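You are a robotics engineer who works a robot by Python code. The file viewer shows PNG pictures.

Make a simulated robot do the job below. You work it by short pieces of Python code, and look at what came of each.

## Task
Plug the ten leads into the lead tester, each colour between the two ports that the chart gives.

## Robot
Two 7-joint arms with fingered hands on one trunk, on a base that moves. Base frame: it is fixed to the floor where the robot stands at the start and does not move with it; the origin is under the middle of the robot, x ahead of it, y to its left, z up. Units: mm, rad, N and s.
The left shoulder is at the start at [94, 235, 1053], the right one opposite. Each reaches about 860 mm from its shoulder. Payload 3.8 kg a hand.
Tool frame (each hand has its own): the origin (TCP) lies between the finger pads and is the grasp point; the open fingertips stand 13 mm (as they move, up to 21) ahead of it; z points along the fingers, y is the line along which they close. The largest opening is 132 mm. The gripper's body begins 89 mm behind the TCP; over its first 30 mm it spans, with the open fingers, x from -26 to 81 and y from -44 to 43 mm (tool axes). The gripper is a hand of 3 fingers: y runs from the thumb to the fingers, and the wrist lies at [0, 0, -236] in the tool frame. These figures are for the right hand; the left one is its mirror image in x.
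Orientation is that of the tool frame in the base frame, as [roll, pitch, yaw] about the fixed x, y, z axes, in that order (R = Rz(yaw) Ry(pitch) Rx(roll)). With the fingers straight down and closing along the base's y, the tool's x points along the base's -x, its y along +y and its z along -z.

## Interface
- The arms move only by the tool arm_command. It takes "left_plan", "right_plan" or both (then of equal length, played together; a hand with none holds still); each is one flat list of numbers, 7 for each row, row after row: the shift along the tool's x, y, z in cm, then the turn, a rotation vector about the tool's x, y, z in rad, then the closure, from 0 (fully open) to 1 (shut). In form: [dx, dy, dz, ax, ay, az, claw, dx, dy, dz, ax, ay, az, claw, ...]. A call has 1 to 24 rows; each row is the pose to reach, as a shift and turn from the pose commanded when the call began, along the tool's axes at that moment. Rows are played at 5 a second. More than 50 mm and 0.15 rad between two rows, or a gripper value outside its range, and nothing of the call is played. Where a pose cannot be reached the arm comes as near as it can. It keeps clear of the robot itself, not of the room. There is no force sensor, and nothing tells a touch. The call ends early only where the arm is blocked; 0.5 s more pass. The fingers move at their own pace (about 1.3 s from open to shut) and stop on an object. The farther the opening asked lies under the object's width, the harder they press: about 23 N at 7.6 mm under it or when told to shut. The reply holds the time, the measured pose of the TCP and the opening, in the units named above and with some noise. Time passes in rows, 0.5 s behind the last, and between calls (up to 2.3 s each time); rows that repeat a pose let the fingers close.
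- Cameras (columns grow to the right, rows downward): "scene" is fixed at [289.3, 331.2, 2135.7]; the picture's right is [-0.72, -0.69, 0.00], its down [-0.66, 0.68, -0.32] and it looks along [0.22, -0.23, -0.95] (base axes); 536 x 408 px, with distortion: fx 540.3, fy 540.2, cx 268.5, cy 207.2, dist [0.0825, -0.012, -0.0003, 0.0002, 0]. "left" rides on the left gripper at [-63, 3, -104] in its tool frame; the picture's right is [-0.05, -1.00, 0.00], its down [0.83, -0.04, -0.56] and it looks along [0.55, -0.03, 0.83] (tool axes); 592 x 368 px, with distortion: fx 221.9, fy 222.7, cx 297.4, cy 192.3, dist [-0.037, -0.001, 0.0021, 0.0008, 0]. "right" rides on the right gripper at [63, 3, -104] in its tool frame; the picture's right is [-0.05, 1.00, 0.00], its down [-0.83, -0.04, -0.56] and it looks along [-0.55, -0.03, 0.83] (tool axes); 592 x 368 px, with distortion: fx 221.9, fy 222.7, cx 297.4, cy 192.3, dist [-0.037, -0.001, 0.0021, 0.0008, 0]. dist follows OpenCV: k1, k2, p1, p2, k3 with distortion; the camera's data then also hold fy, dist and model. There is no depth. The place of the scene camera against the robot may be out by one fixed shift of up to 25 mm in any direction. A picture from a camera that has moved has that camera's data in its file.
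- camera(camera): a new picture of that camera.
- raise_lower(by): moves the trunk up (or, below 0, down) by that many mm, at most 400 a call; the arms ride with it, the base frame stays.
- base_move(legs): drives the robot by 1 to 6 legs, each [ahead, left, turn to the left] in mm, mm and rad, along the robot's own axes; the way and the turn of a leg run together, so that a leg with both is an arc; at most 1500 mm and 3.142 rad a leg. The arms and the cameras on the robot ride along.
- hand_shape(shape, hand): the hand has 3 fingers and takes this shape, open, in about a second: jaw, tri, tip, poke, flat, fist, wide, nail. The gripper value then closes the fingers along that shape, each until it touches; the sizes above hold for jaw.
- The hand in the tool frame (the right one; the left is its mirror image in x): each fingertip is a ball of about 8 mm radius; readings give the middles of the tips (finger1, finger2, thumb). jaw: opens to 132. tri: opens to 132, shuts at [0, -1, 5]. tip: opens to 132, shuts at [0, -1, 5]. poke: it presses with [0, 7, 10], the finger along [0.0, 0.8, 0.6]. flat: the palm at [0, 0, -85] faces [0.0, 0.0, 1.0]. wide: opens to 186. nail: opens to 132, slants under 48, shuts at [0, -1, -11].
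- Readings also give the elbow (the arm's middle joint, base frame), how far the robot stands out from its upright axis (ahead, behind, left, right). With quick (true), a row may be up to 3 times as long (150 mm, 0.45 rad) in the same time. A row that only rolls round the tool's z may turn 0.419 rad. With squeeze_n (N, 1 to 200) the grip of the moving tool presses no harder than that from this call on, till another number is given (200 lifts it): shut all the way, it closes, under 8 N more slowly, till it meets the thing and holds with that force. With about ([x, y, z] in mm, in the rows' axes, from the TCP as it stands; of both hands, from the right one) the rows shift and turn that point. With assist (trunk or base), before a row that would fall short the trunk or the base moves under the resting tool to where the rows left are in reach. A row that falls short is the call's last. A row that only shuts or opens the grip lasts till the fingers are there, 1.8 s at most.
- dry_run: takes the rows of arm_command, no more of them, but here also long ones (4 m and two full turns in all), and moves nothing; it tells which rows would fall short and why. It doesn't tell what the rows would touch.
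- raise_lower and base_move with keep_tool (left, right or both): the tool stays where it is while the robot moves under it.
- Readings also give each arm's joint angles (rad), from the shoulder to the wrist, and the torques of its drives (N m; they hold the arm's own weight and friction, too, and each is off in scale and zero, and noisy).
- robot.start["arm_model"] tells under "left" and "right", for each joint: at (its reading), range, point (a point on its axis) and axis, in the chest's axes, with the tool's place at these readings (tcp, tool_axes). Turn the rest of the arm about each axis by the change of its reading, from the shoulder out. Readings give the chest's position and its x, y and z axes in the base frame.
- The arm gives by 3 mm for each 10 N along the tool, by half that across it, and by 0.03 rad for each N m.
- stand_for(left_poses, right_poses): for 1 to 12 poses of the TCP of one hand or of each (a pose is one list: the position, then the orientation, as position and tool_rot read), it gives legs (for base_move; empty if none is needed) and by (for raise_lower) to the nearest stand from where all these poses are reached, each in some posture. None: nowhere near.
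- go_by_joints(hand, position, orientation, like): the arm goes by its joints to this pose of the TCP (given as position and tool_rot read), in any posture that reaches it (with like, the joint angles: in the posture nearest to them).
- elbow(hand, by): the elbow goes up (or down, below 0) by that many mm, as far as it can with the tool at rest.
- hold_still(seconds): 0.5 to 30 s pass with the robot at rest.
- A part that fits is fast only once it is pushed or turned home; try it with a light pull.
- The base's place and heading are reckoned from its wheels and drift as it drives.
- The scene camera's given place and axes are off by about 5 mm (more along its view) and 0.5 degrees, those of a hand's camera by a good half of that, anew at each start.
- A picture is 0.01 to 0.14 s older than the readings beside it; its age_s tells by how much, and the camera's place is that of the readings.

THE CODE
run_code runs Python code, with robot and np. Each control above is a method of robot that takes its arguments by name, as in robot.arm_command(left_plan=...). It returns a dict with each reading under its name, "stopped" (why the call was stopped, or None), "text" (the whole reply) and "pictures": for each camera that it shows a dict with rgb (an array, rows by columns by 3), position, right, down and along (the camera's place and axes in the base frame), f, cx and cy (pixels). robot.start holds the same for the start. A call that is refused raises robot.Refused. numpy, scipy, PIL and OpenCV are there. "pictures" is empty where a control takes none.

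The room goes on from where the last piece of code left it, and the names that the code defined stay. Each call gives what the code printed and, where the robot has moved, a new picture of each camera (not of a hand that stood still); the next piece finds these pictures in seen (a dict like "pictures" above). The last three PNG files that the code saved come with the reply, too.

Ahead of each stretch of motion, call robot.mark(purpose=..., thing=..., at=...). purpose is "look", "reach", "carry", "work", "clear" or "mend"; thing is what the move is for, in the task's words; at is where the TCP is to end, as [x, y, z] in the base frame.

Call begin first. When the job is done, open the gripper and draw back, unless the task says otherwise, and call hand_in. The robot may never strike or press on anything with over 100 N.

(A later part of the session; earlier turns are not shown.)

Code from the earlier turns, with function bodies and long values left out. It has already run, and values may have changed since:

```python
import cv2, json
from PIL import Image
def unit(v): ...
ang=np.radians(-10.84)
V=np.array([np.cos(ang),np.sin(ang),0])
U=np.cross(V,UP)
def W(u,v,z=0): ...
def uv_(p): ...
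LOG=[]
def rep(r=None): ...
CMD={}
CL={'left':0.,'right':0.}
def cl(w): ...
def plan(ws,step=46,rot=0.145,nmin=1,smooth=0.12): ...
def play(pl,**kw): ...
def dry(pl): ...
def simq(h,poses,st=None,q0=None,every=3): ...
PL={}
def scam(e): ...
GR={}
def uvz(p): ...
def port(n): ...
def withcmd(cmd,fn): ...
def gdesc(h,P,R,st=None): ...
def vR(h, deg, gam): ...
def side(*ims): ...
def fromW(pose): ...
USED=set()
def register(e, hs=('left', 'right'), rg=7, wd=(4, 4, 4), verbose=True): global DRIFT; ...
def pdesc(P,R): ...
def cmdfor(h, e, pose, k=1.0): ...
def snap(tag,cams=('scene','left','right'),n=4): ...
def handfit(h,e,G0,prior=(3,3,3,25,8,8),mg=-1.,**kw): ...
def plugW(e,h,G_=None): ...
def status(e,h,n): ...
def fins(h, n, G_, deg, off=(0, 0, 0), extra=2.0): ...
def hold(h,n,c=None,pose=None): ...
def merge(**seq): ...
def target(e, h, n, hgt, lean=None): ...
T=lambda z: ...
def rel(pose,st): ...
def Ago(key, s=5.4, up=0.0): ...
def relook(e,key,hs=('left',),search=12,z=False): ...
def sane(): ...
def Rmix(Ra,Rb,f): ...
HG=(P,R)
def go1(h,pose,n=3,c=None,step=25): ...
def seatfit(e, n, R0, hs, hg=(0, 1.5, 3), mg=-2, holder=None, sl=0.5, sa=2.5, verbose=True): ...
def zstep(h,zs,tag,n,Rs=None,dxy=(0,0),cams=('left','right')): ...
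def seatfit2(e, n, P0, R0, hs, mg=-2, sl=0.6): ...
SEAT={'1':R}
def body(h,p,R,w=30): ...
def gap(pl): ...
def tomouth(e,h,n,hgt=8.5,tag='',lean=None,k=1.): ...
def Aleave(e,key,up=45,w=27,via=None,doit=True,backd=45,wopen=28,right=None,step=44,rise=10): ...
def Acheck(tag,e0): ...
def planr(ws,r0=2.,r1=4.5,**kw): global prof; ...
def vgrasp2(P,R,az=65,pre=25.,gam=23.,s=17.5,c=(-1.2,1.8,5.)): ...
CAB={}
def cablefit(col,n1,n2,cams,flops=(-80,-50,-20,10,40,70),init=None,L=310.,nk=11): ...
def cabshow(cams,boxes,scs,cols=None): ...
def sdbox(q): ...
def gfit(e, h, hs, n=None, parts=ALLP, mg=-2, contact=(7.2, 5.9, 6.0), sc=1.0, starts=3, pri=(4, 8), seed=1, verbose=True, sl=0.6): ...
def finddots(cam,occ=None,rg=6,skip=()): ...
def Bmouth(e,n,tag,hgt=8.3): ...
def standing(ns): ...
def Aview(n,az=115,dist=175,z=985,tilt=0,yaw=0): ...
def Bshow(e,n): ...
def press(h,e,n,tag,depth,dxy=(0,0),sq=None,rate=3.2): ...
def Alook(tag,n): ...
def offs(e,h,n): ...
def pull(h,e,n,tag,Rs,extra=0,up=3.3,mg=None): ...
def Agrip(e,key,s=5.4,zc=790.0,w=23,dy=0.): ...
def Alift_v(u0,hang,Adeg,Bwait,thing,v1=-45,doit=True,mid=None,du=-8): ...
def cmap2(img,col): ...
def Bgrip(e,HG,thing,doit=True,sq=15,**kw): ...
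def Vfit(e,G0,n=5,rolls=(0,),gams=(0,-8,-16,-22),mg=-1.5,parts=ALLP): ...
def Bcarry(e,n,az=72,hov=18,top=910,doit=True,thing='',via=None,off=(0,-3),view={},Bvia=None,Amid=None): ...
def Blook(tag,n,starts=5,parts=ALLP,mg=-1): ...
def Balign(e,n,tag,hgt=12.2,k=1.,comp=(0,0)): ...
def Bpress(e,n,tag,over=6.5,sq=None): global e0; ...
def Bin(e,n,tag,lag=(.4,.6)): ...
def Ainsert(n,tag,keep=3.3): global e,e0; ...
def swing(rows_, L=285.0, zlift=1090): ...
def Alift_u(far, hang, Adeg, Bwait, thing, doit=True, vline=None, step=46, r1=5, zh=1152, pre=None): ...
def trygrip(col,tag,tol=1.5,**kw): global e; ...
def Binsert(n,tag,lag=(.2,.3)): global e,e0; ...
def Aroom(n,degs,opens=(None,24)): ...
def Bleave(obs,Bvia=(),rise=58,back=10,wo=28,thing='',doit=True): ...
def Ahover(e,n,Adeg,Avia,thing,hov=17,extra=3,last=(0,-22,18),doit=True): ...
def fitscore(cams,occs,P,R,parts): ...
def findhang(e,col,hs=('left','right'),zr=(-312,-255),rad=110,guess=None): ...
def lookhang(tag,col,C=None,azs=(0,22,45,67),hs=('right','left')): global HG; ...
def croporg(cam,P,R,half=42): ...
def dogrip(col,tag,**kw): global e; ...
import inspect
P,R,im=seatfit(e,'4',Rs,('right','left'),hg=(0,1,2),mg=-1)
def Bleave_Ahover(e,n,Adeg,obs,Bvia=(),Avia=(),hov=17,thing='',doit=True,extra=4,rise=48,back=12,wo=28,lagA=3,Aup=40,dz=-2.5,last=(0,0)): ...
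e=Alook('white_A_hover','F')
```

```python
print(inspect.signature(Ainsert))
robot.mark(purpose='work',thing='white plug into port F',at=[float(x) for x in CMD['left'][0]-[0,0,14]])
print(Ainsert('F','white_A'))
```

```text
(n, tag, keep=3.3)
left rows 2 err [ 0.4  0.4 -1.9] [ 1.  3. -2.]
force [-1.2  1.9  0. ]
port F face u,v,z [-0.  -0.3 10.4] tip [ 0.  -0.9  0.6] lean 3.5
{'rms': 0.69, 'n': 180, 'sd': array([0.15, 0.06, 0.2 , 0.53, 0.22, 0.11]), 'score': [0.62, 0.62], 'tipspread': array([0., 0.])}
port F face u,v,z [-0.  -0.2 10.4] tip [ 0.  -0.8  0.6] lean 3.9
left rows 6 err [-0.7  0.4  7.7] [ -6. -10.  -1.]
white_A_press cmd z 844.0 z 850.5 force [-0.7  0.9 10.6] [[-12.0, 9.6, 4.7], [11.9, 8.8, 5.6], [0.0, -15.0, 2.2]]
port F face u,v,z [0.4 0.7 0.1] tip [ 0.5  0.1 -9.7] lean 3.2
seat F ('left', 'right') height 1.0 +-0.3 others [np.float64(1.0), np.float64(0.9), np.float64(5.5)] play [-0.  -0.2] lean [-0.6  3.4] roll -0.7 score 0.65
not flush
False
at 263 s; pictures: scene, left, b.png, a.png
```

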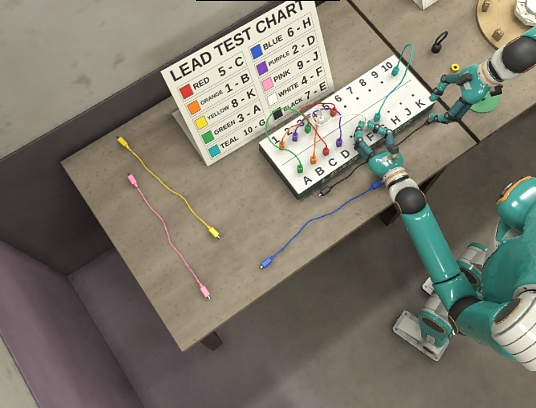

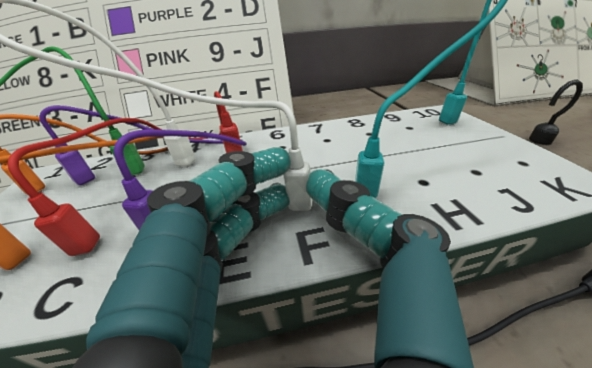

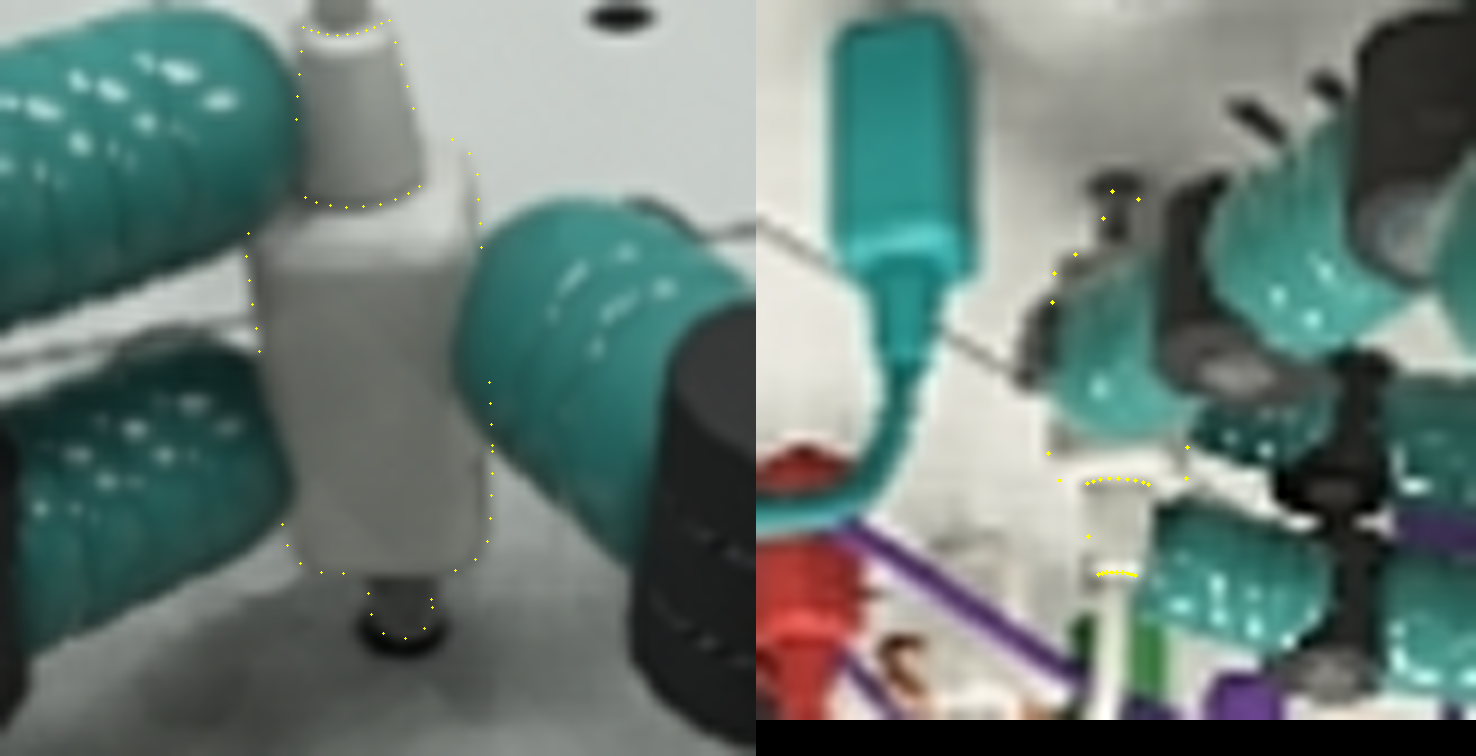

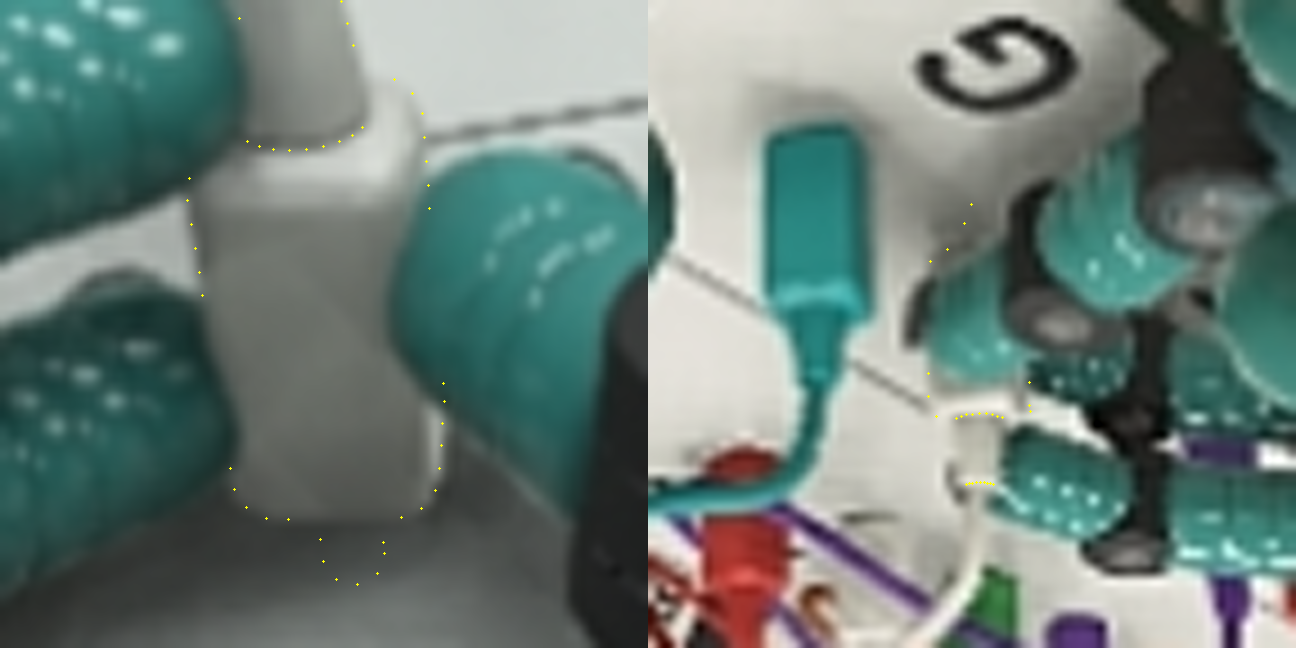

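```python
def Amore(n,tag,d=3.0,dxy=(0,-1.)):
    global e
    Rs=plugW(e,'left')[1]
    e=press('left',e,n,tag+'_press2',d,dxy)
    P,R,im=seatfit(e,n,Rs,('left','right'),hg=(0,1,2)); Image.fromarray(im).save('a.png'); SEAT[n]=R
    if P[2]-port(n)[2]>.7: print('not flush'); return False
    e=pull('left',e,n,tag+'_pull',R,up=3.2)
    if e['hgt']<.8: USED.add(n); return True
print(Amore('F','white_A'))
```

```text
left rows 1 err [-0.6  0.4 10.3] [ -7. -14.  -2.]
white_A_press2 cmd z 841.0 z 849.8 force [-1.8  1.5 13.8] [[-12.0, 9.6, 4.7], [12.5, 8.7, 6.6], [0.0, -15.0, 2.2]]
port F face u,v,z [ 0.5  0.5 -0.5] tip [  0.6   0.  -10.3] lean 3.0
seat F ('left', 'right') height 0.4 +-0.3 others [np.float64(0.4), np.float64(0.4)] play [ 0.1 -0.1] lean [-0.8  2.4] roll -1.6 score 0.67
left rows 2 err [-1.   0.3 -2.4] [ 4.  5. -1.]
white_A_pull cmd z 853.0 z 850.7 force [-1.8 -0.  -2. ] w 12.2
port F face u,v,z [ 0.4 -0.5  0.2] tip [ 0.4 -1.2 -9.6] lean 4.0
seat F ('left', 'right') height 0.3 +-0.3 others [np.float64(0.3)] play [ 0.  -0.3] lean [-0.5  1.4] roll -1.2 score 0.65
True
at 264 s; pictures: scene, left, a.png
```

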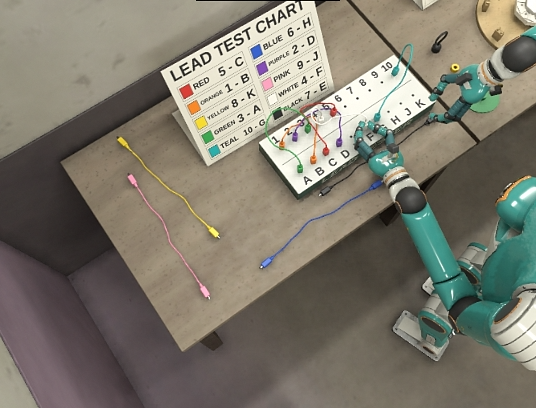

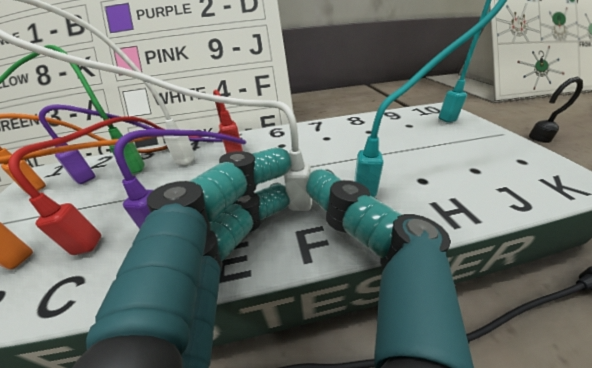

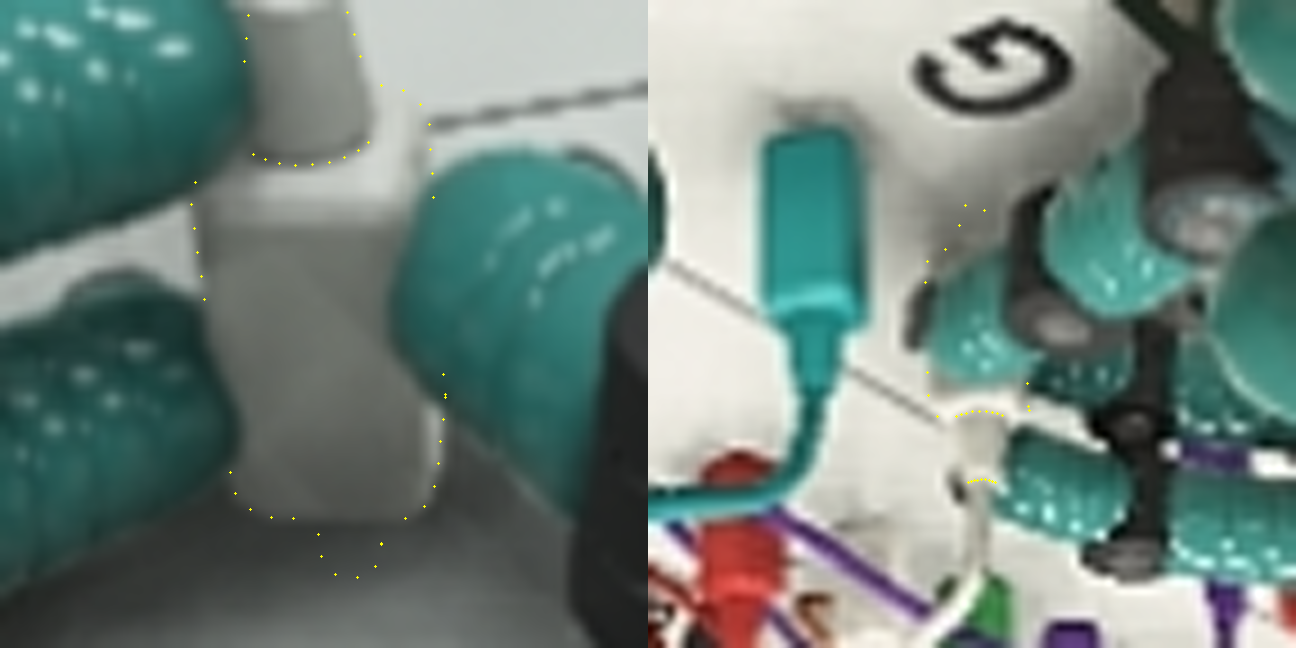

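```python
print('H'); Aroom('H',(10,6,3,0,-3,-6,-10))
print('E'); Aroom('E',(10,6,3,0,-3))
```

```text
(e, key, up=45, w=27, via=None, doit=True, backd=45, wopen=28, right=None, step=44, rise=10, relax=2.5)
(far, hang, Adeg, Bwait, thing, doit=True, vline=None, step=46, r1=5, zh=1152, pre=None, Bearly=False)
H
10 [[41.2, 6.3], [32.9, 2.7]]
6 [[39.2, 3.9], [30.2, 0.4]]
3 [[37.8, 2.1], [28.3, -1.8]]
0 [[36.0, 0.3], [26.5, -3.9]]
-3 [[34.1, -1.5], [24.8, -6.0]]
-6 [[32.1, -3.2], [23.3, -8.1]]
-10 [[28.9, -5.5], [21.6, -11.0]]
E
10 [[41.2, 6.3, 1.6, 34.9], [32.9, 2.7, -4.1, 31.8]]
6 [[39.2, 3.9, 3.7, 38.2], [30.2, 0.4, -1.7, 34.3]]
3 [[37.8, 2.1, 5.4, 40.6], [28.3, -1.8, 0.1, 35.8]]
0 [[36.0, 0.3, 7.0, 42.7], [26.5, -3.9, 1.9, 37.2]]
-3 [[34.1, -1.5, 8.6, 44.7], [24.8, -6.0, 3.8, 38.7]]
at 264 s; pictures: none, as the robot has not moved
```

```python
print([ (j['range']) for j in robot.start['arm_model']['left']['joints']] if 'joints' in robot.start['arm_model']['left'] else robot.start['arm_model']['left'])
for d in (4,0):
    for n in ('H',):
        t=fromW(fins('left',n,GR['left'],d,(0,0,0),3)); print(n,d); 
        pl=plan({'left':[(CMD['left'][0]+[0,0,60],CMD['left'][1]),(t[0]+[0,0,60],t[1]),t]}); simq('left',pl['left'],every=30); dry(pl)
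```

```text
{'at': [1.91288, 1.26903, -0.75032, 1.9237, -1.2596, 2.00992, -0.37402], 'range': [[-1.15192, 2.96706], [-0.40143, 2.56563], [-2.56563, 2.56563], [0.03491, 2.51327], [-2.86234, 2.86234], [-2.00713, 2.00713], [-3.00197, 3.00197]], 'point': [[20.0, 173.9, 0.0], [39.2, 234.9, 26.0], [90.8, 305.6, 67.1], [219.5, 452.1, 184.5], [245.1, 385.8, 254.4], [261.8, 215.3, 362.3], [288.5, 215.3, 314.2]], 'axis': [[0.0, -0.9553, -0.2955], [-0.3355, -0.2784, 0.9], [-0.5333, -0.7314, -0.4251], [0.7968, -0.2655, -0.5428], [-0.0824, 0.8422, -0.5329], [0.8138, 0.3655, 0.4518], [-0.4856, 0.0008, 0.8742]], 'slides': [False, False, False, False, False, False, False], 'tcp': [376.6, 215.1, 155.7], 'tool_axes': [[-0.8742, -0.0001, -0.4856], [0.0002, 1.0, -0.0007], [0.4856, -0.0008, -0.8742]]}
H 4
   left 0 [ 0.32 -0.13 -0.37  1.78 -0.04 -0.4   1.37] 0.000 [  94. -518.  833.]
   left 5 [ 0.32 -0.38 -0.57  1.46 -1.43 -0.53  2.56] 0.000 [ 173. -506.  858.]
dry 6 rows: every row is in reach
H 0
   left 0 [ 0.31 -0.13 -0.37  1.77 -0.04 -0.39  1.37] 0.000 [  94. -519.  833.]
   left 6 [ 0.28 -0.4  -0.51  1.5  -1.32 -0.39  2.39] 0.000 [ 180. -516.  859.]
dry 7 rows: every row is in reach
at 264 s; pictures: scene
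```

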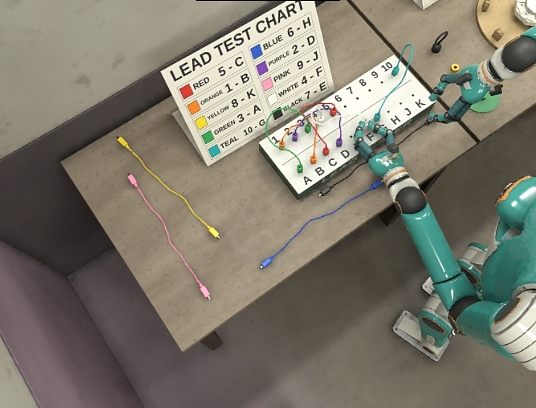

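```python
print('HG',uvz(HG[0]).round(1))
for k in PL: print(k,uv_(np.r_[PL[k][:2],0]).round(1),round(np.degrees(PL[k][2]-ang),1))
pl=Aleave(e,'blue_l',backd=55,wopen=25,relax=2.5,via=[(.3,W(110,-105,905)),(.8,W(-110,-130,895))],doit=False)
print([uvz(x[0]).round().astype(int).tolist() for x in pl['left']] if isinstance(pl,dict) else pl)
```

```text
HG [208.1 -78.  859.3]
teal_n [-235.7  -94.5] 179.3
teal_f [-201.4  120.3] 26.7
yel_n [-270.8  -10.5] -169.4
yel_f [-334.8  380.2] 8.7
pink_n [-378.3 -117.8] 179.4
pink_f [-369.   270.8] -1.2
green_n [-401.3  -89.1] 178.2
green_f [-406.9  302.1] 0.9
purp_n [-457.4 -117.8] 179.5
purp_f [-457.2  269. ] 4.6
red_l [-466.6 -161.7] 90.4
red_r [ -78.8 -160.7] -89.0
blue_l [-224.9 -134.2] 91.7
blue_r [ 162.4 -132.3] -88.8
white_l [-136.8  -88.6] 89.5
white_r [252. -93.] -92.2
black_l [ 14.5 -66.9] 88.1
black_r [410.8 -73.3] -90.0
org_l [  18.9 -159.7] 89.5
org_r [ 406.3 -164.7] -90.1
gap 91.0
   left 0 [ 0.31 -0.13 -0.37  1.73 -0.03 -0.34  1.37] 0.000 [  92. -520.  832.]
   left 3 [ 0.21 -0.07 -0.42  1.91 -0.02 -0.43  1.36] 0.000 [  80. -556.  827.]
   left 6 [ 0.33  0.31 -0.38  2.26  0.29 -1.    1.33] 0.000 [ -46. -537.  840.]
   left 9 [ 0.53  0.68 -0.22  2.26  0.82 -1.33  1.18] 0.000 [-162. -495.  909.]
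   left 12 [ 0.7   0.94 -0.21  2.03  1.16 -1.54  0.84] 0.000 [-221. -472.  987.]
   left 15 [ 0.88  1.07 -0.36  1.7   1.21 -1.72  0.41] 0.000 [-239. -446. 1041.]
   left 18 [ 0.91  1.05 -0.47  1.55  1.12 -1.69  0.23] 0.000 [-235. -438. 1039.]
[[196.0, 1.0, 851.0], [196.0, 1.0, 851.0], [194.0, -10.0, 854.0], [185.0, -39.0, 863.0], [169.0, -63.0, 874.0], [150.0, -77.0, 884.0], [130.0, -91.0, 894.0], [108.0, -102.0, 902.0], [78.0, -109.0, 903.0], [44.0, -113.0, 902.0], [9.0, -116.0, 900.0], [-25.0, -120.0, 899.0], [-59.0, -124.0, 897.0], [-94.0, -128.0, 895.0], [-131.0, -130.0, 891.0], [-170.0, -131.0, 883.0], [-203.0, -131.0, 868.0], [-212.0, -132.0, 848.0], [-214.0, -132.0, 840.0]]
dry 19 rows: every row is in reach
[[196, 1, 851], [196, 1, 851], [194, -10, 854], [185, -39, 863], [169, -63, 874], [150, -77, 884], [130, -91, 894], [108, -102, 902], [78, -109, 903], [44, -113, 902], [9, -116, 900], [-25, -120, 899], [-59, -124, 897], [-94, -128, 895], [-131, -130, 891], [-170, -131, 883], [-203, -131, 868], [-212, -132, 848], [-214, -132, 840]]
at 264 s; pictures: scene
```

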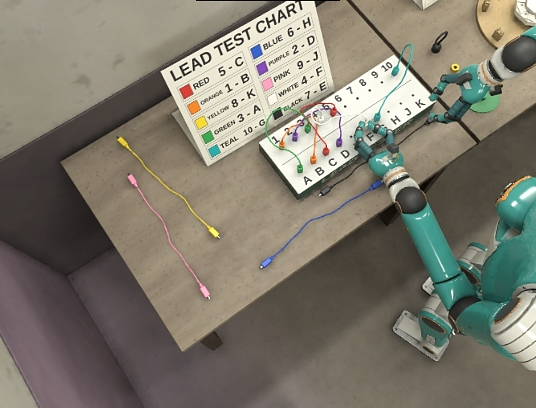

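```python
pl=Aleave(e,'blue_l',backd=55,wopen=25,relax=2.5,via=[(.3,W(110,-105,905)),(.8,W(-110,-130,895))])
e=snap('blue_A_above'); register(e); e0=e
im=relook(e,'blue_l'); Image.fromarray(im).save('a.png'); print(e['st']['left_fingertips'])
```

```text
gap 91.0
   left 0 [ 0.31 -0.13 -0.37  1.73 -0.03 -0.34  1.37] 0.000 [  92. -520.  832.]
   left 3 [ 0.21 -0.07 -0.42  1.91 -0.02 -0.43  1.36] 0.000 [  80. -556.  827.]
   left 6 [ 0.33  0.31 -0.38  2.26  0.29 -1.    1.33] 0.000 [ -46. -537.  840.]
   left 9 [ 0.53  0.68 -0.22  2.26  0.82 -1.33  1.18] 0.000 [-162. -495.  909.]
   left 12 [ 0.7   0.94 -0.21  2.03  1.16 -1.54  0.84] 0.000 [-221. -472.  987.]
   left 15 [ 0.88  1.07 -0.36  1.7   1.21 -1.72  0.41] 0.000 [-239. -446. 1041.]
   left 18 [ 0.91  1.05 -0.47  1.55  1.12 -1.69  0.23] 0.000 [-235. -438. 1039.]
[[196.0, 1.0, 851.0], [196.0, 1.0, 851.0], [194.0, -10.0, 854.0], [185.0, -39.0, 863.0], [169.0, -63.0, 874.0], [150.0, -77.0, 884.0], [130.0, -91.0, 894.0], [108.0, -102.0, 902.0], [78.0, -109.0, 903.0], [44.0, -113.0, 902.0], [9.0, -116.0, 900.0], [-25.0, -120.0, 899.0], [-59.0, -124.0, 897.0], [-94.0, -128.0, 895.0], [-131.0, -130.0, 891.0], [-170.0, -131.0, 883.0], [-203.0, -131.0, 868.0], [-212.0, -132.0, 848.0], [-214.0, -132.0, 840.0]]
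dry 19 rows: every row is in reach
left rows 19 err [0.3 1.9 1.2] [-5.  4. -4.]
left uvz [-215.5 -131.7  841.4] w 24.9 q [ 0.91  1.04 -0.47  1.53  1.12 -1.7   0.22] elb [-233. -437. 1037.]
right uvz [342.5 -78.5 919.5] w 36.1 q [ 1.35  1.46 -1.2   2.35  1.21 -0.93 -0.98] elb [ 732. -197. 1181.]
base uv [ 290. -535.] hd 15.1 chest [31.4, -296.5, 1155.2] out [583.0, 280.0, 556.0, 583.0]
drift [-3.94 -6.   -0.47]
  left [] corr [ 0. -0. -0. -0. -0. -0.] res [0.]
  right ['6', '9', 'E', 'H', 'J', 'K'] corr [-0.1  0.  -0.9  0.1  1.4  0.5] res [0.  0.1 0.1 0.  0.  0. ]
blue_l [-223.6 -137.1] 95.7 {'rms': 0.54, 'n': 114, 'sd': array([0.09, 0.12, 0.14])} in tool [12.9 -4.9 54.1]
[[-12.2, 22.1, 6.3], [12.5, 21.0, 6.1], [0.3, -22.9, 4.2]]
at 269 s; pictures: scene, left, a.png
```

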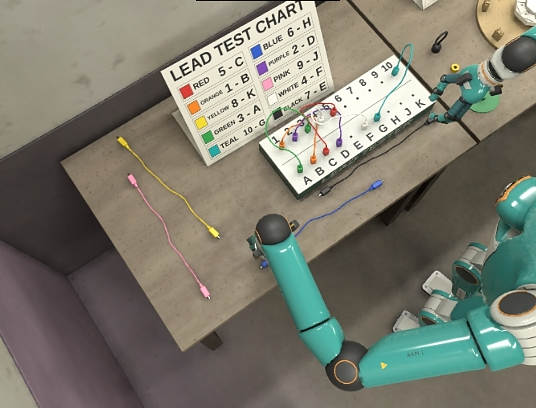

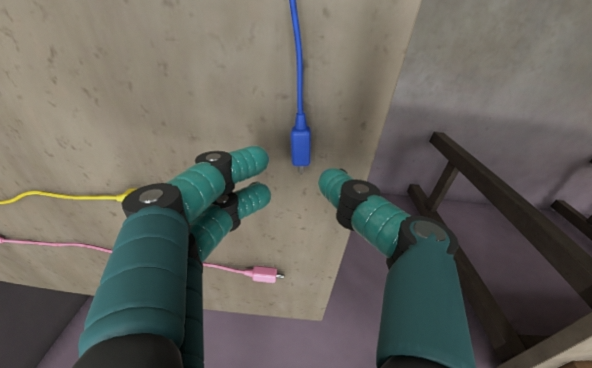

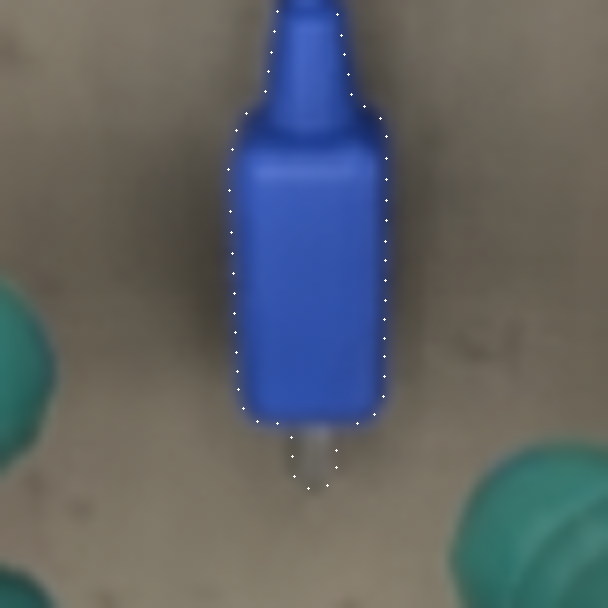

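```python
Agrip(e,'blue_l',s=5.0,w=23,dy=0); e=Acheck('blue_A_grip',e0)
```

```text
left rows 6 err [0.5 0.4 5.4] [-0.  8. -5.]
force [-4.6  1.3 11.9]
left gam -86.7 side -4.5 | f1 [-31.6 -11.2   3.9] f2 [ -7.1 -12.2   4.6] th [-16.7  13.8   4. ] | tip [27.7 -4.7  9.6] {'rms': 0.65, 'n': 140, 'sd': array([0.42, 0.07, 0.51, 0.57, 0.39, 0.13]), 'score': [0.62, 0.62, 0.62, 0.58], 'tipspread': array([0. , 0. , 0.1, 1.6])}
tilt 3.3 yaw 4.5 roll 4.3 | f1 [-31.6 -11.2   3.9] f2 [ -7.1 -12.2   4.6] th [-16.7  13.8   4. ] | tip [27.7 -4.7  9.6] [18. -4.  9.] [[-12.4, 10.0, 4.2], [12.1, 9.1, 5.0], [0.6, -16.1, 3.0]]
at 271 s; pictures: scene, left, a.png
```

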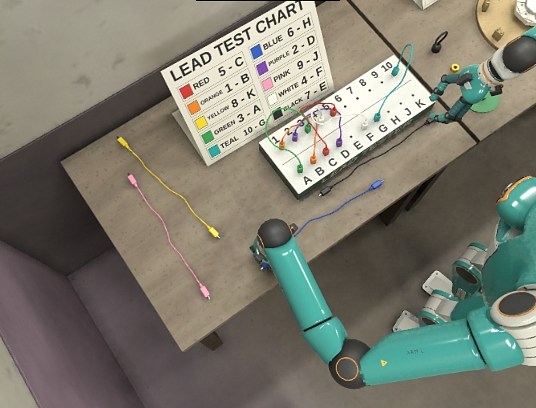

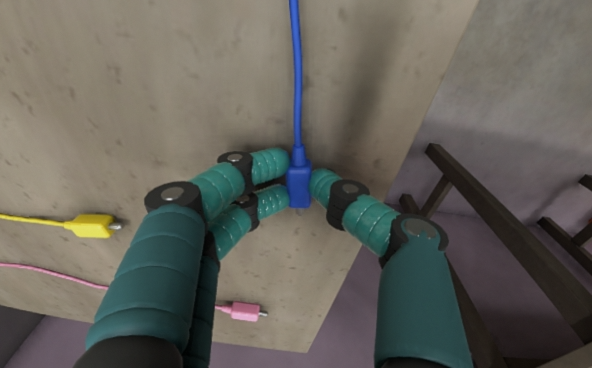

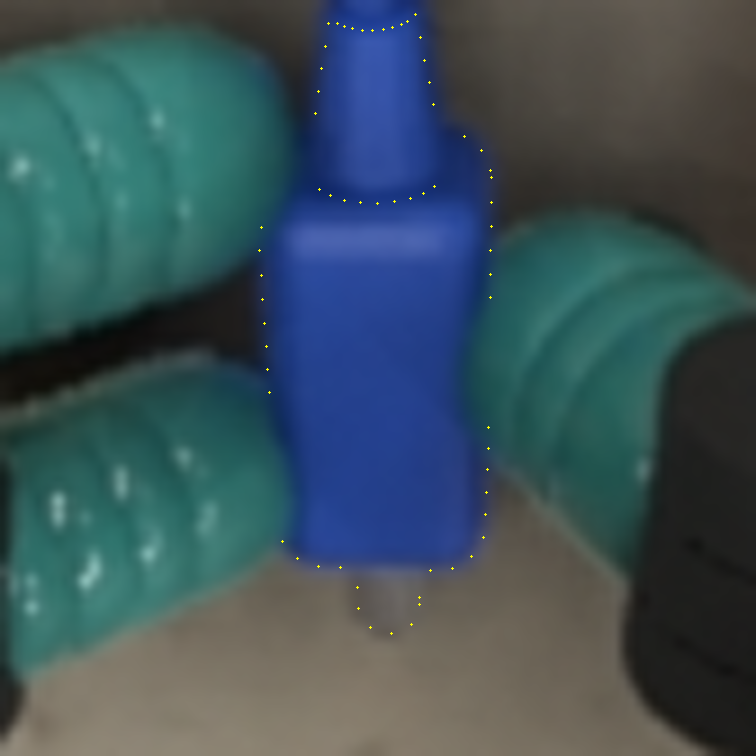

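```python
pl=Alift_u(162,(208,-80),-85,(W(290,-100,895),vR('right',74,26),cl(36)),'blue lead',doit=False)
print([uvz(x[0]).round().astype(int).tolist() for x in pl['left']])
```

```text
17 gap 165.0 sway [ 6. 11.]
   left 0 [ 0.86  1.   -0.49  1.5   1.06 -1.63  0.28] 0.000 [-226. -441. 1020.]
   left 8 [ 0.96  0.82 -0.06  1.57  1.92 -1.79  0.58] 0.000 [-198. -398. 1011.]
   left 16 [ 1.1   0.51 -0.1   1.65  1.95 -1.41  0.84] 0.000 [-117. -328.  992.]
   right 0 [ 1.35  1.45 -1.2   2.35  1.2  -0.93 -0.98] 0.000 [ 731. -196. 1180.]
   right 16 [ 1.41  1.25 -1.25  2.24  1.3  -0.98 -1.23] 0.000 [ 683. -157. 1157.]
[[-210, -132, 800], [-204, -132, 829], [-190, -132, 863], [-171, -132, 895], [-144, -132, 925], [-109, -132, 954], [-73, -132, 983], [-37, -132, 1010], [-1, -132, 1035], [33, -132, 1060], [59, -132, 1093], [75, -129, 1130], [100, -118, 1148], [126, -104, 1152], [147, -93, 1152], [159, -86, 1152], [163, -84, 1152]]
dry 17 rows: every row is in reach
[[-210, -132, 800], [-204, -132, 829], [-190, -132, 863], [-171, -132, 895], [-144, -132, 925], [-109, -132, 954], [-73, -132, 983], [-37, -132, 1010], [-1, -132, 1035], [33, -132, 1060], [59, -132, 1093], [75, -129, 1130], [100, -118, 1148], [126, -104, 1152], [147, -93, 1152], [159, -86, 1152], [163, -84, 1152]]
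at 271 s; pictures: scene
```

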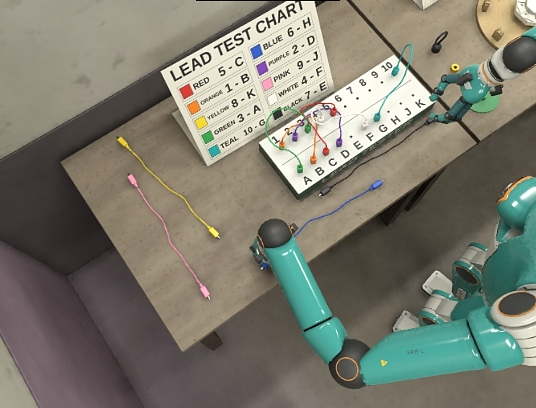

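```python
pl=Alift_u(162,(208,-80),-85,(W(290,-100,895),vR('right',74,26),cl(36)),'blue lead')
e=lookhang('blue_hang','blue')
```

```text
17 gap 165.0 sway [ 6. 11.]
   left 0 [ 0.86  1.   -0.49  1.5   1.06 -1.63  0.28] 0.000 [-226. -441. 1020.]
   left 8 [ 0.96  0.82 -0.06  1.57  1.92 -1.79  0.58] 0.000 [-198. -398. 1011.]
   left 16 [ 1.1   0.51 -0.1   1.65  1.95 -1.41  0.84] 0.000 [-117. -328.  992.]
   right 0 [ 1.35  1.45 -1.2   2.35  1.2  -0.93 -0.98] 0.000 [ 731. -196. 1180.]
   right 16 [ 1.41  1.25 -1.25  2.24  1.3  -0.98 -1.23] 0.000 [ 683. -157. 1157.]
[[-210, -132, 800], [-204, -132, 829], [-190, -132, 863], [-171, -132, 895], [-144, -132, 925], [-109, -132, 954], [-73, -132, 983], [-37, -132, 1010], [-1, -132, 1035], [33, -132, 1060], [59, -132, 1093], [75, -129, 1130], [100, -118, 1148], [126, -104, 1152], [147, -93, 1152], [159, -86, 1152], [163, -84, 1152]]
dry 17 rows: every row is in reach
left rows 17 err [ 0.6 -0.3  0.8] [ 3. -0. -3.]
right rows 17 err [ 0.2 -0.5  0.4] [ 3. -3. -3.]
left uvz [ 163.3  -83.3 1152.8] w 10.4 q [ 1.12  0.61 -0.2   1.65  2.05 -1.31  0.8 ] elb [-138. -333. 1008.]
right uvz [290.5 -99.7 895.4] w 36.1 q [ 1.41  1.26 -1.24  2.24  1.3  -0.99 -1.23] elb [ 686. -156. 1154.]
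base uv [ 290. -535.] hd 15.1 chest [31.9, -296.0, 1156.5] out [568.0, 280.0, 436.0, 549.0]
hang guess [256. -70. 883.] score 0.89
face [255.7 -71.6 867.5] lean 11.2 to -100, face az 32.2 {'rms': 0.7, 'n': 141, 'sd': array([0.2 , 0.2 , 0.29, 1.92, 0.8 , 0.57])}
at 276 s; pictures: scene, right, left, a.png
```

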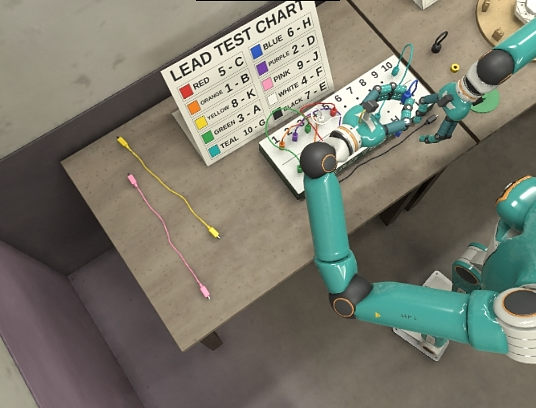

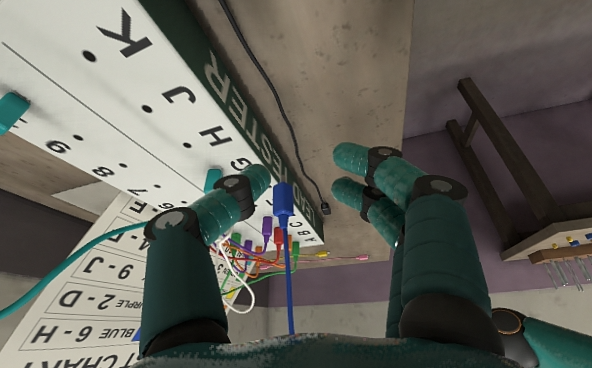

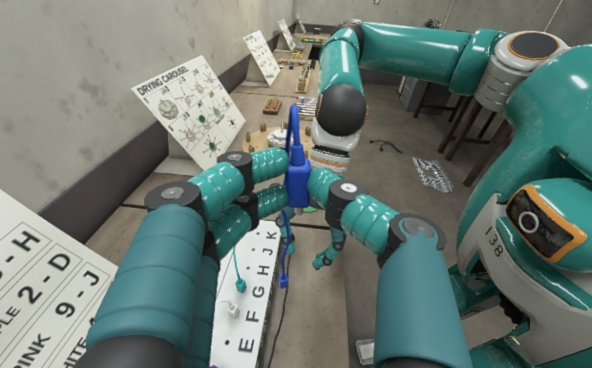

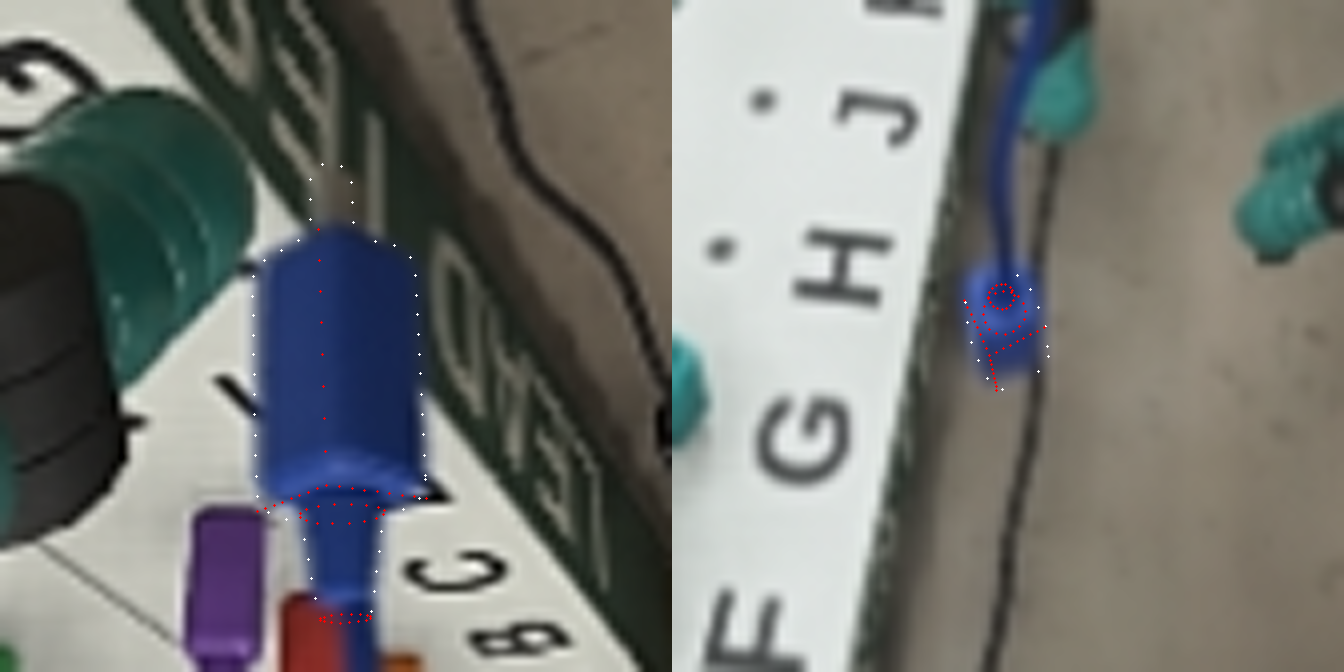

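```python
Hp=HG; e=lookhang('blue_hang2','blue'); print(np.linalg.norm(HG[0]-Hp[0]))
```

```text
hang guess [223. -76. 874.] score 0.90
face [221.2 -77.  858.6] lean 2.0 to -147, face az 18.2 {'rms': 0.52, 'n': 127, 'sd': array([0.17, 0.2 , 0.14, 1.3 , 0.4 , 0.57])}
36.037264536060455
at 278 s; pictures: a.png
```

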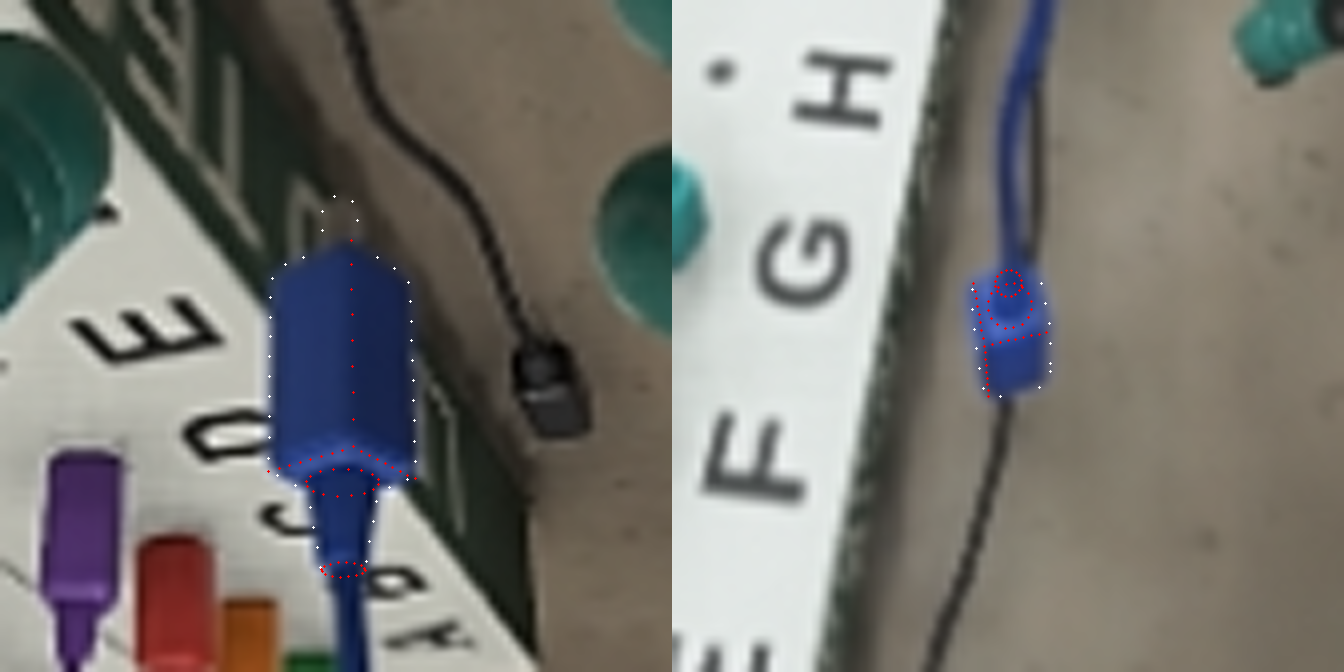

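```python
Hp=HG; e=lookhang('blue_hang3','blue'); print(np.linalg.norm(HG[0]-Hp[0]))
```

```text
hang guess [220. -77. 874.] score 0.91
face [219.3 -77.2 858.1] lean 2.2 to -145, face az 20.1 {'rms': 0.55, 'n': 125, 'sd': array([0.17, 0.18, 0.14, 1.32, 0.4 , 0.53])}
2.0172086847835633
at 279 s; pictures: a.png
```

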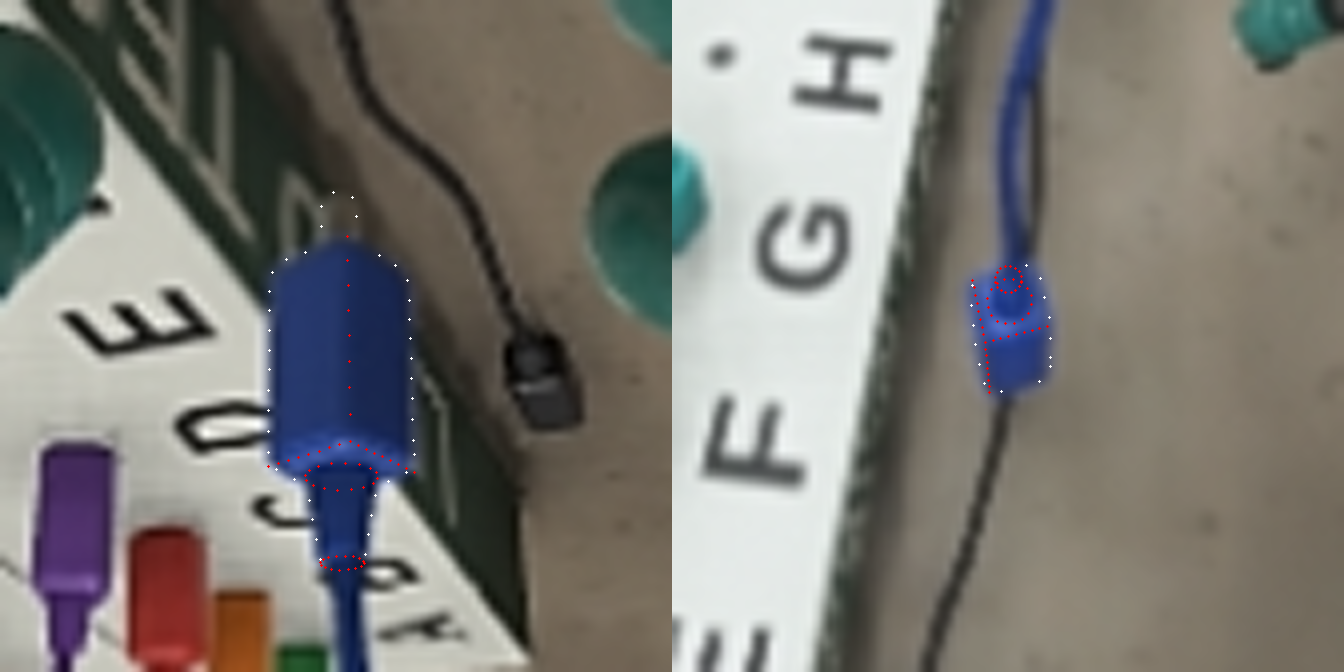

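```python
print(trygrip('blue','blue',pre=-27,s=17.5))
```

```text
hang guess [220. -77. 874.] score 0.91
face [219.3 -77.2 858.1] lean 2.1 to -145, face az 20.1 {'rms': 0.55, 'n': 125, 'sd': array([0.18, 0.18, 0.14, 1.32, 0.4 , 0.54])}
moved 0.0
grasp az 83
[[-55.0, -3.0, 47.0], [-45.0, -2.0, 37.0], [-31.0, 1.0, 25.0], [-11.0, 3.0, 13.0], [3.0, 3.0, 5.0], [8.0, 3.0, 2.0]]
   right 0 [ 1.42  1.23 -1.25  2.22  1.32 -1.   -1.26] 0.000 [ 678. -152. 1155.]
   right 8 [ 1.53  0.94 -1.3   1.9   1.46 -1.1  -1.47] 0.000 [ 590. -114. 1139.]
dry 9 rows: every row is in reach
right rows 9 err [0.3 0.3 0.9] [ 1. -1.  0.]
left uvz [ 163.1  -83.5 1152.7] w 10.4 q [ 1.12  0.61 -0.2   1.65  2.05 -1.31  0.8 ] elb [-139. -333. 1005.]
right uvz [212.6 -72.6 880.8] w 3.9 q [ 1.54  0.94 -1.3   1.89  1.46 -1.09 -1.48] elb [ 589. -113. 1138.]
base uv [ 290. -535.] hd 15.1 chest [32.0, -296.0, 1156.4] out [568.0, 280.0, 437.0, 463.0]
[[12.5, 13.1, 6.0], [-11.8, 6.0, 4.2], [-0.4, -10.1, 3.3]]
mono gam 5.4 side -6.6 | f1 [-12.   -3.4 -11.5] f2 [-15.2  17.3   2.9] th [-13.2   1.6  14.7] | tip [ 7.8  0.8 27. ] [0.57, 0.56, 0.54, 0.51, 0.43]
gfit ('right',) gam 10.8 side -7.4 | f1 [-16.   -5.5 -12.7] f2 [-21.4  12.9   4. ] th [-18.   -3.9  13.9] | tip [ 7.1  0.5 31.8] sd [5.9 6.  7. ] score [0.71, 0.7, 0.47] spread [0.  0.5 2.1]
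True
at 282 s; pictures: scene, right, a.png
```

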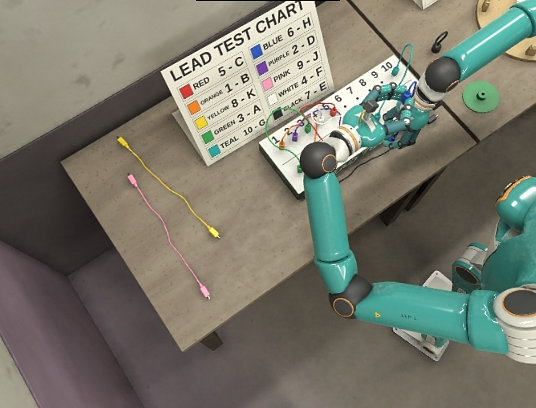

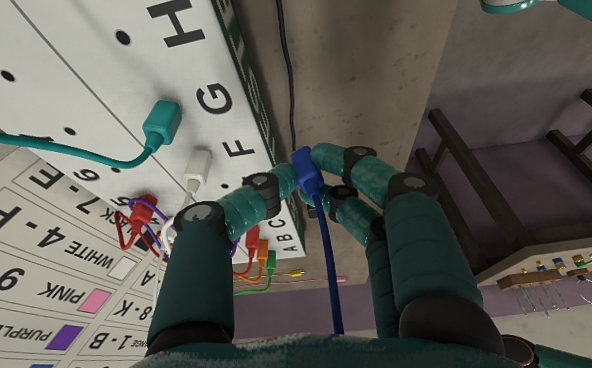

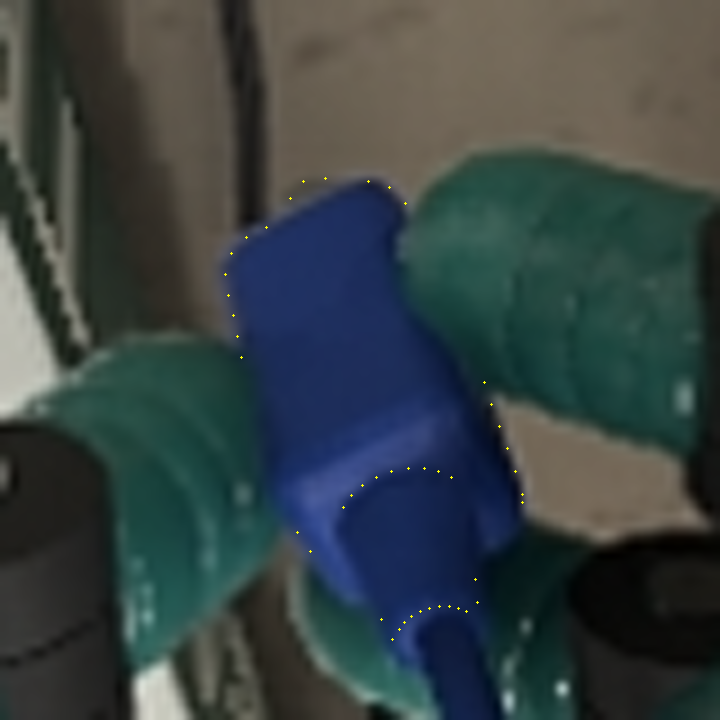

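```python
LG={d['tag']:d for d in LOG}
eh=LG['white_A_pull']; eb=LG['blue_A_grip']; ec=LG['blue_hang3']
cams=[eh['cam']['left'],eb['cam']['right'],ec['cam']['right'],scam(eb)] if len(inspect.signature(scam).parameters) else None
print(cams is not None)
print({k:[uvz(p).round().astype(int).tolist() for p in CAB[k][::max(1,len(CAB[k])//8)]] for k in CAB})
```

```text
True
{'org': [[-4, 86, 868], [15, 91, 889], [40, 108, 868], [65, 107, 845], [91, 85, 858], [82, 54, 869], [76, 22, 882], [57, 0, 890]], 'purp': [[39, 85, 868], [62, 95, 885], [94, 110, 864], [127, 117, 839], [164, 109, 830], [178, 75, 842], [158, 49, 863], [134, 24, 883]], 'green': [[81, 85, 868], [74, 99, 903], [55, 122, 929], [22, 139, 930], [-13, 134, 915], [-29, 105, 898], [-17, 67, 890], [-4, 29, 887]], 'red': [[165, 85, 868], [156, 93, 907], [135, 113, 932], [104, 136, 942], [68, 129, 933], [56, 97, 916], [61, 60, 903], [70, 23, 894]], 'teal': [[376, 84, 868], [352, 73, 897], [319, 56, 912], [310, 23, 911], [282, 13, 925], [263, 4, 958], [248, 2, 937], [257, 9, 901]]}
at 282 s; pictures: none, as the robot has not moved
```

```python
ew=LG['white_A_hover']; ed=LG['white_B_done']
r=cablefit('teal','10','G',[eh['cam']['left'],eb['cam']['right'],ec['cam']['right'],scam(eb),ed['cam']['left']])
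print(type(r), np.shape(r) if not isinstance(r,tuple) else len(r))
print([uvz(p).round().astype(int).tolist() for p in CAB['teal'][::max(1,len(CAB['teal'])//10)]])
Image.fromarray(cabshow([eh['cam']['left'],eb['cam']['right'],scam(eb)],[(300,0,592,200),(80,120,380,330),(330,20,460,150)],[2,2,4],['teal'])).save('a.png')
Image.fromarray(side(cv2.resize(eb['right']['rgb'][170:310,240:400],None,fx=6,fy=6,interpolation=cv2.INTER_CUBIC),cv2.resize(eb['scene']['rgb'][70:190,250:400],None,fx=6,fy=6,interpolation=cv2.INTER_CUBIC))).save('b.png')
```

```text
teal cost 156 [[376, 84, 868], [380, 85, 903], [365, 77, 932], [354, 67, 962], [330, 54, 963], [326, 34, 941], [316, 20, 918], [292, 22, 902], [264, 12, 890], [249, 4, 868]]
<class 'numpy.ndarray'> (64, 3)
[[376, 84, 868], [380, 85, 898], [372, 81, 925], [357, 71, 949], [344, 62, 968], [326, 50, 957], [326, 30, 938], [316, 20, 918], [295, 22, 904], [272, 16, 893], [251, 5, 880]]
at 282 s; pictures: a.png, b.png
```

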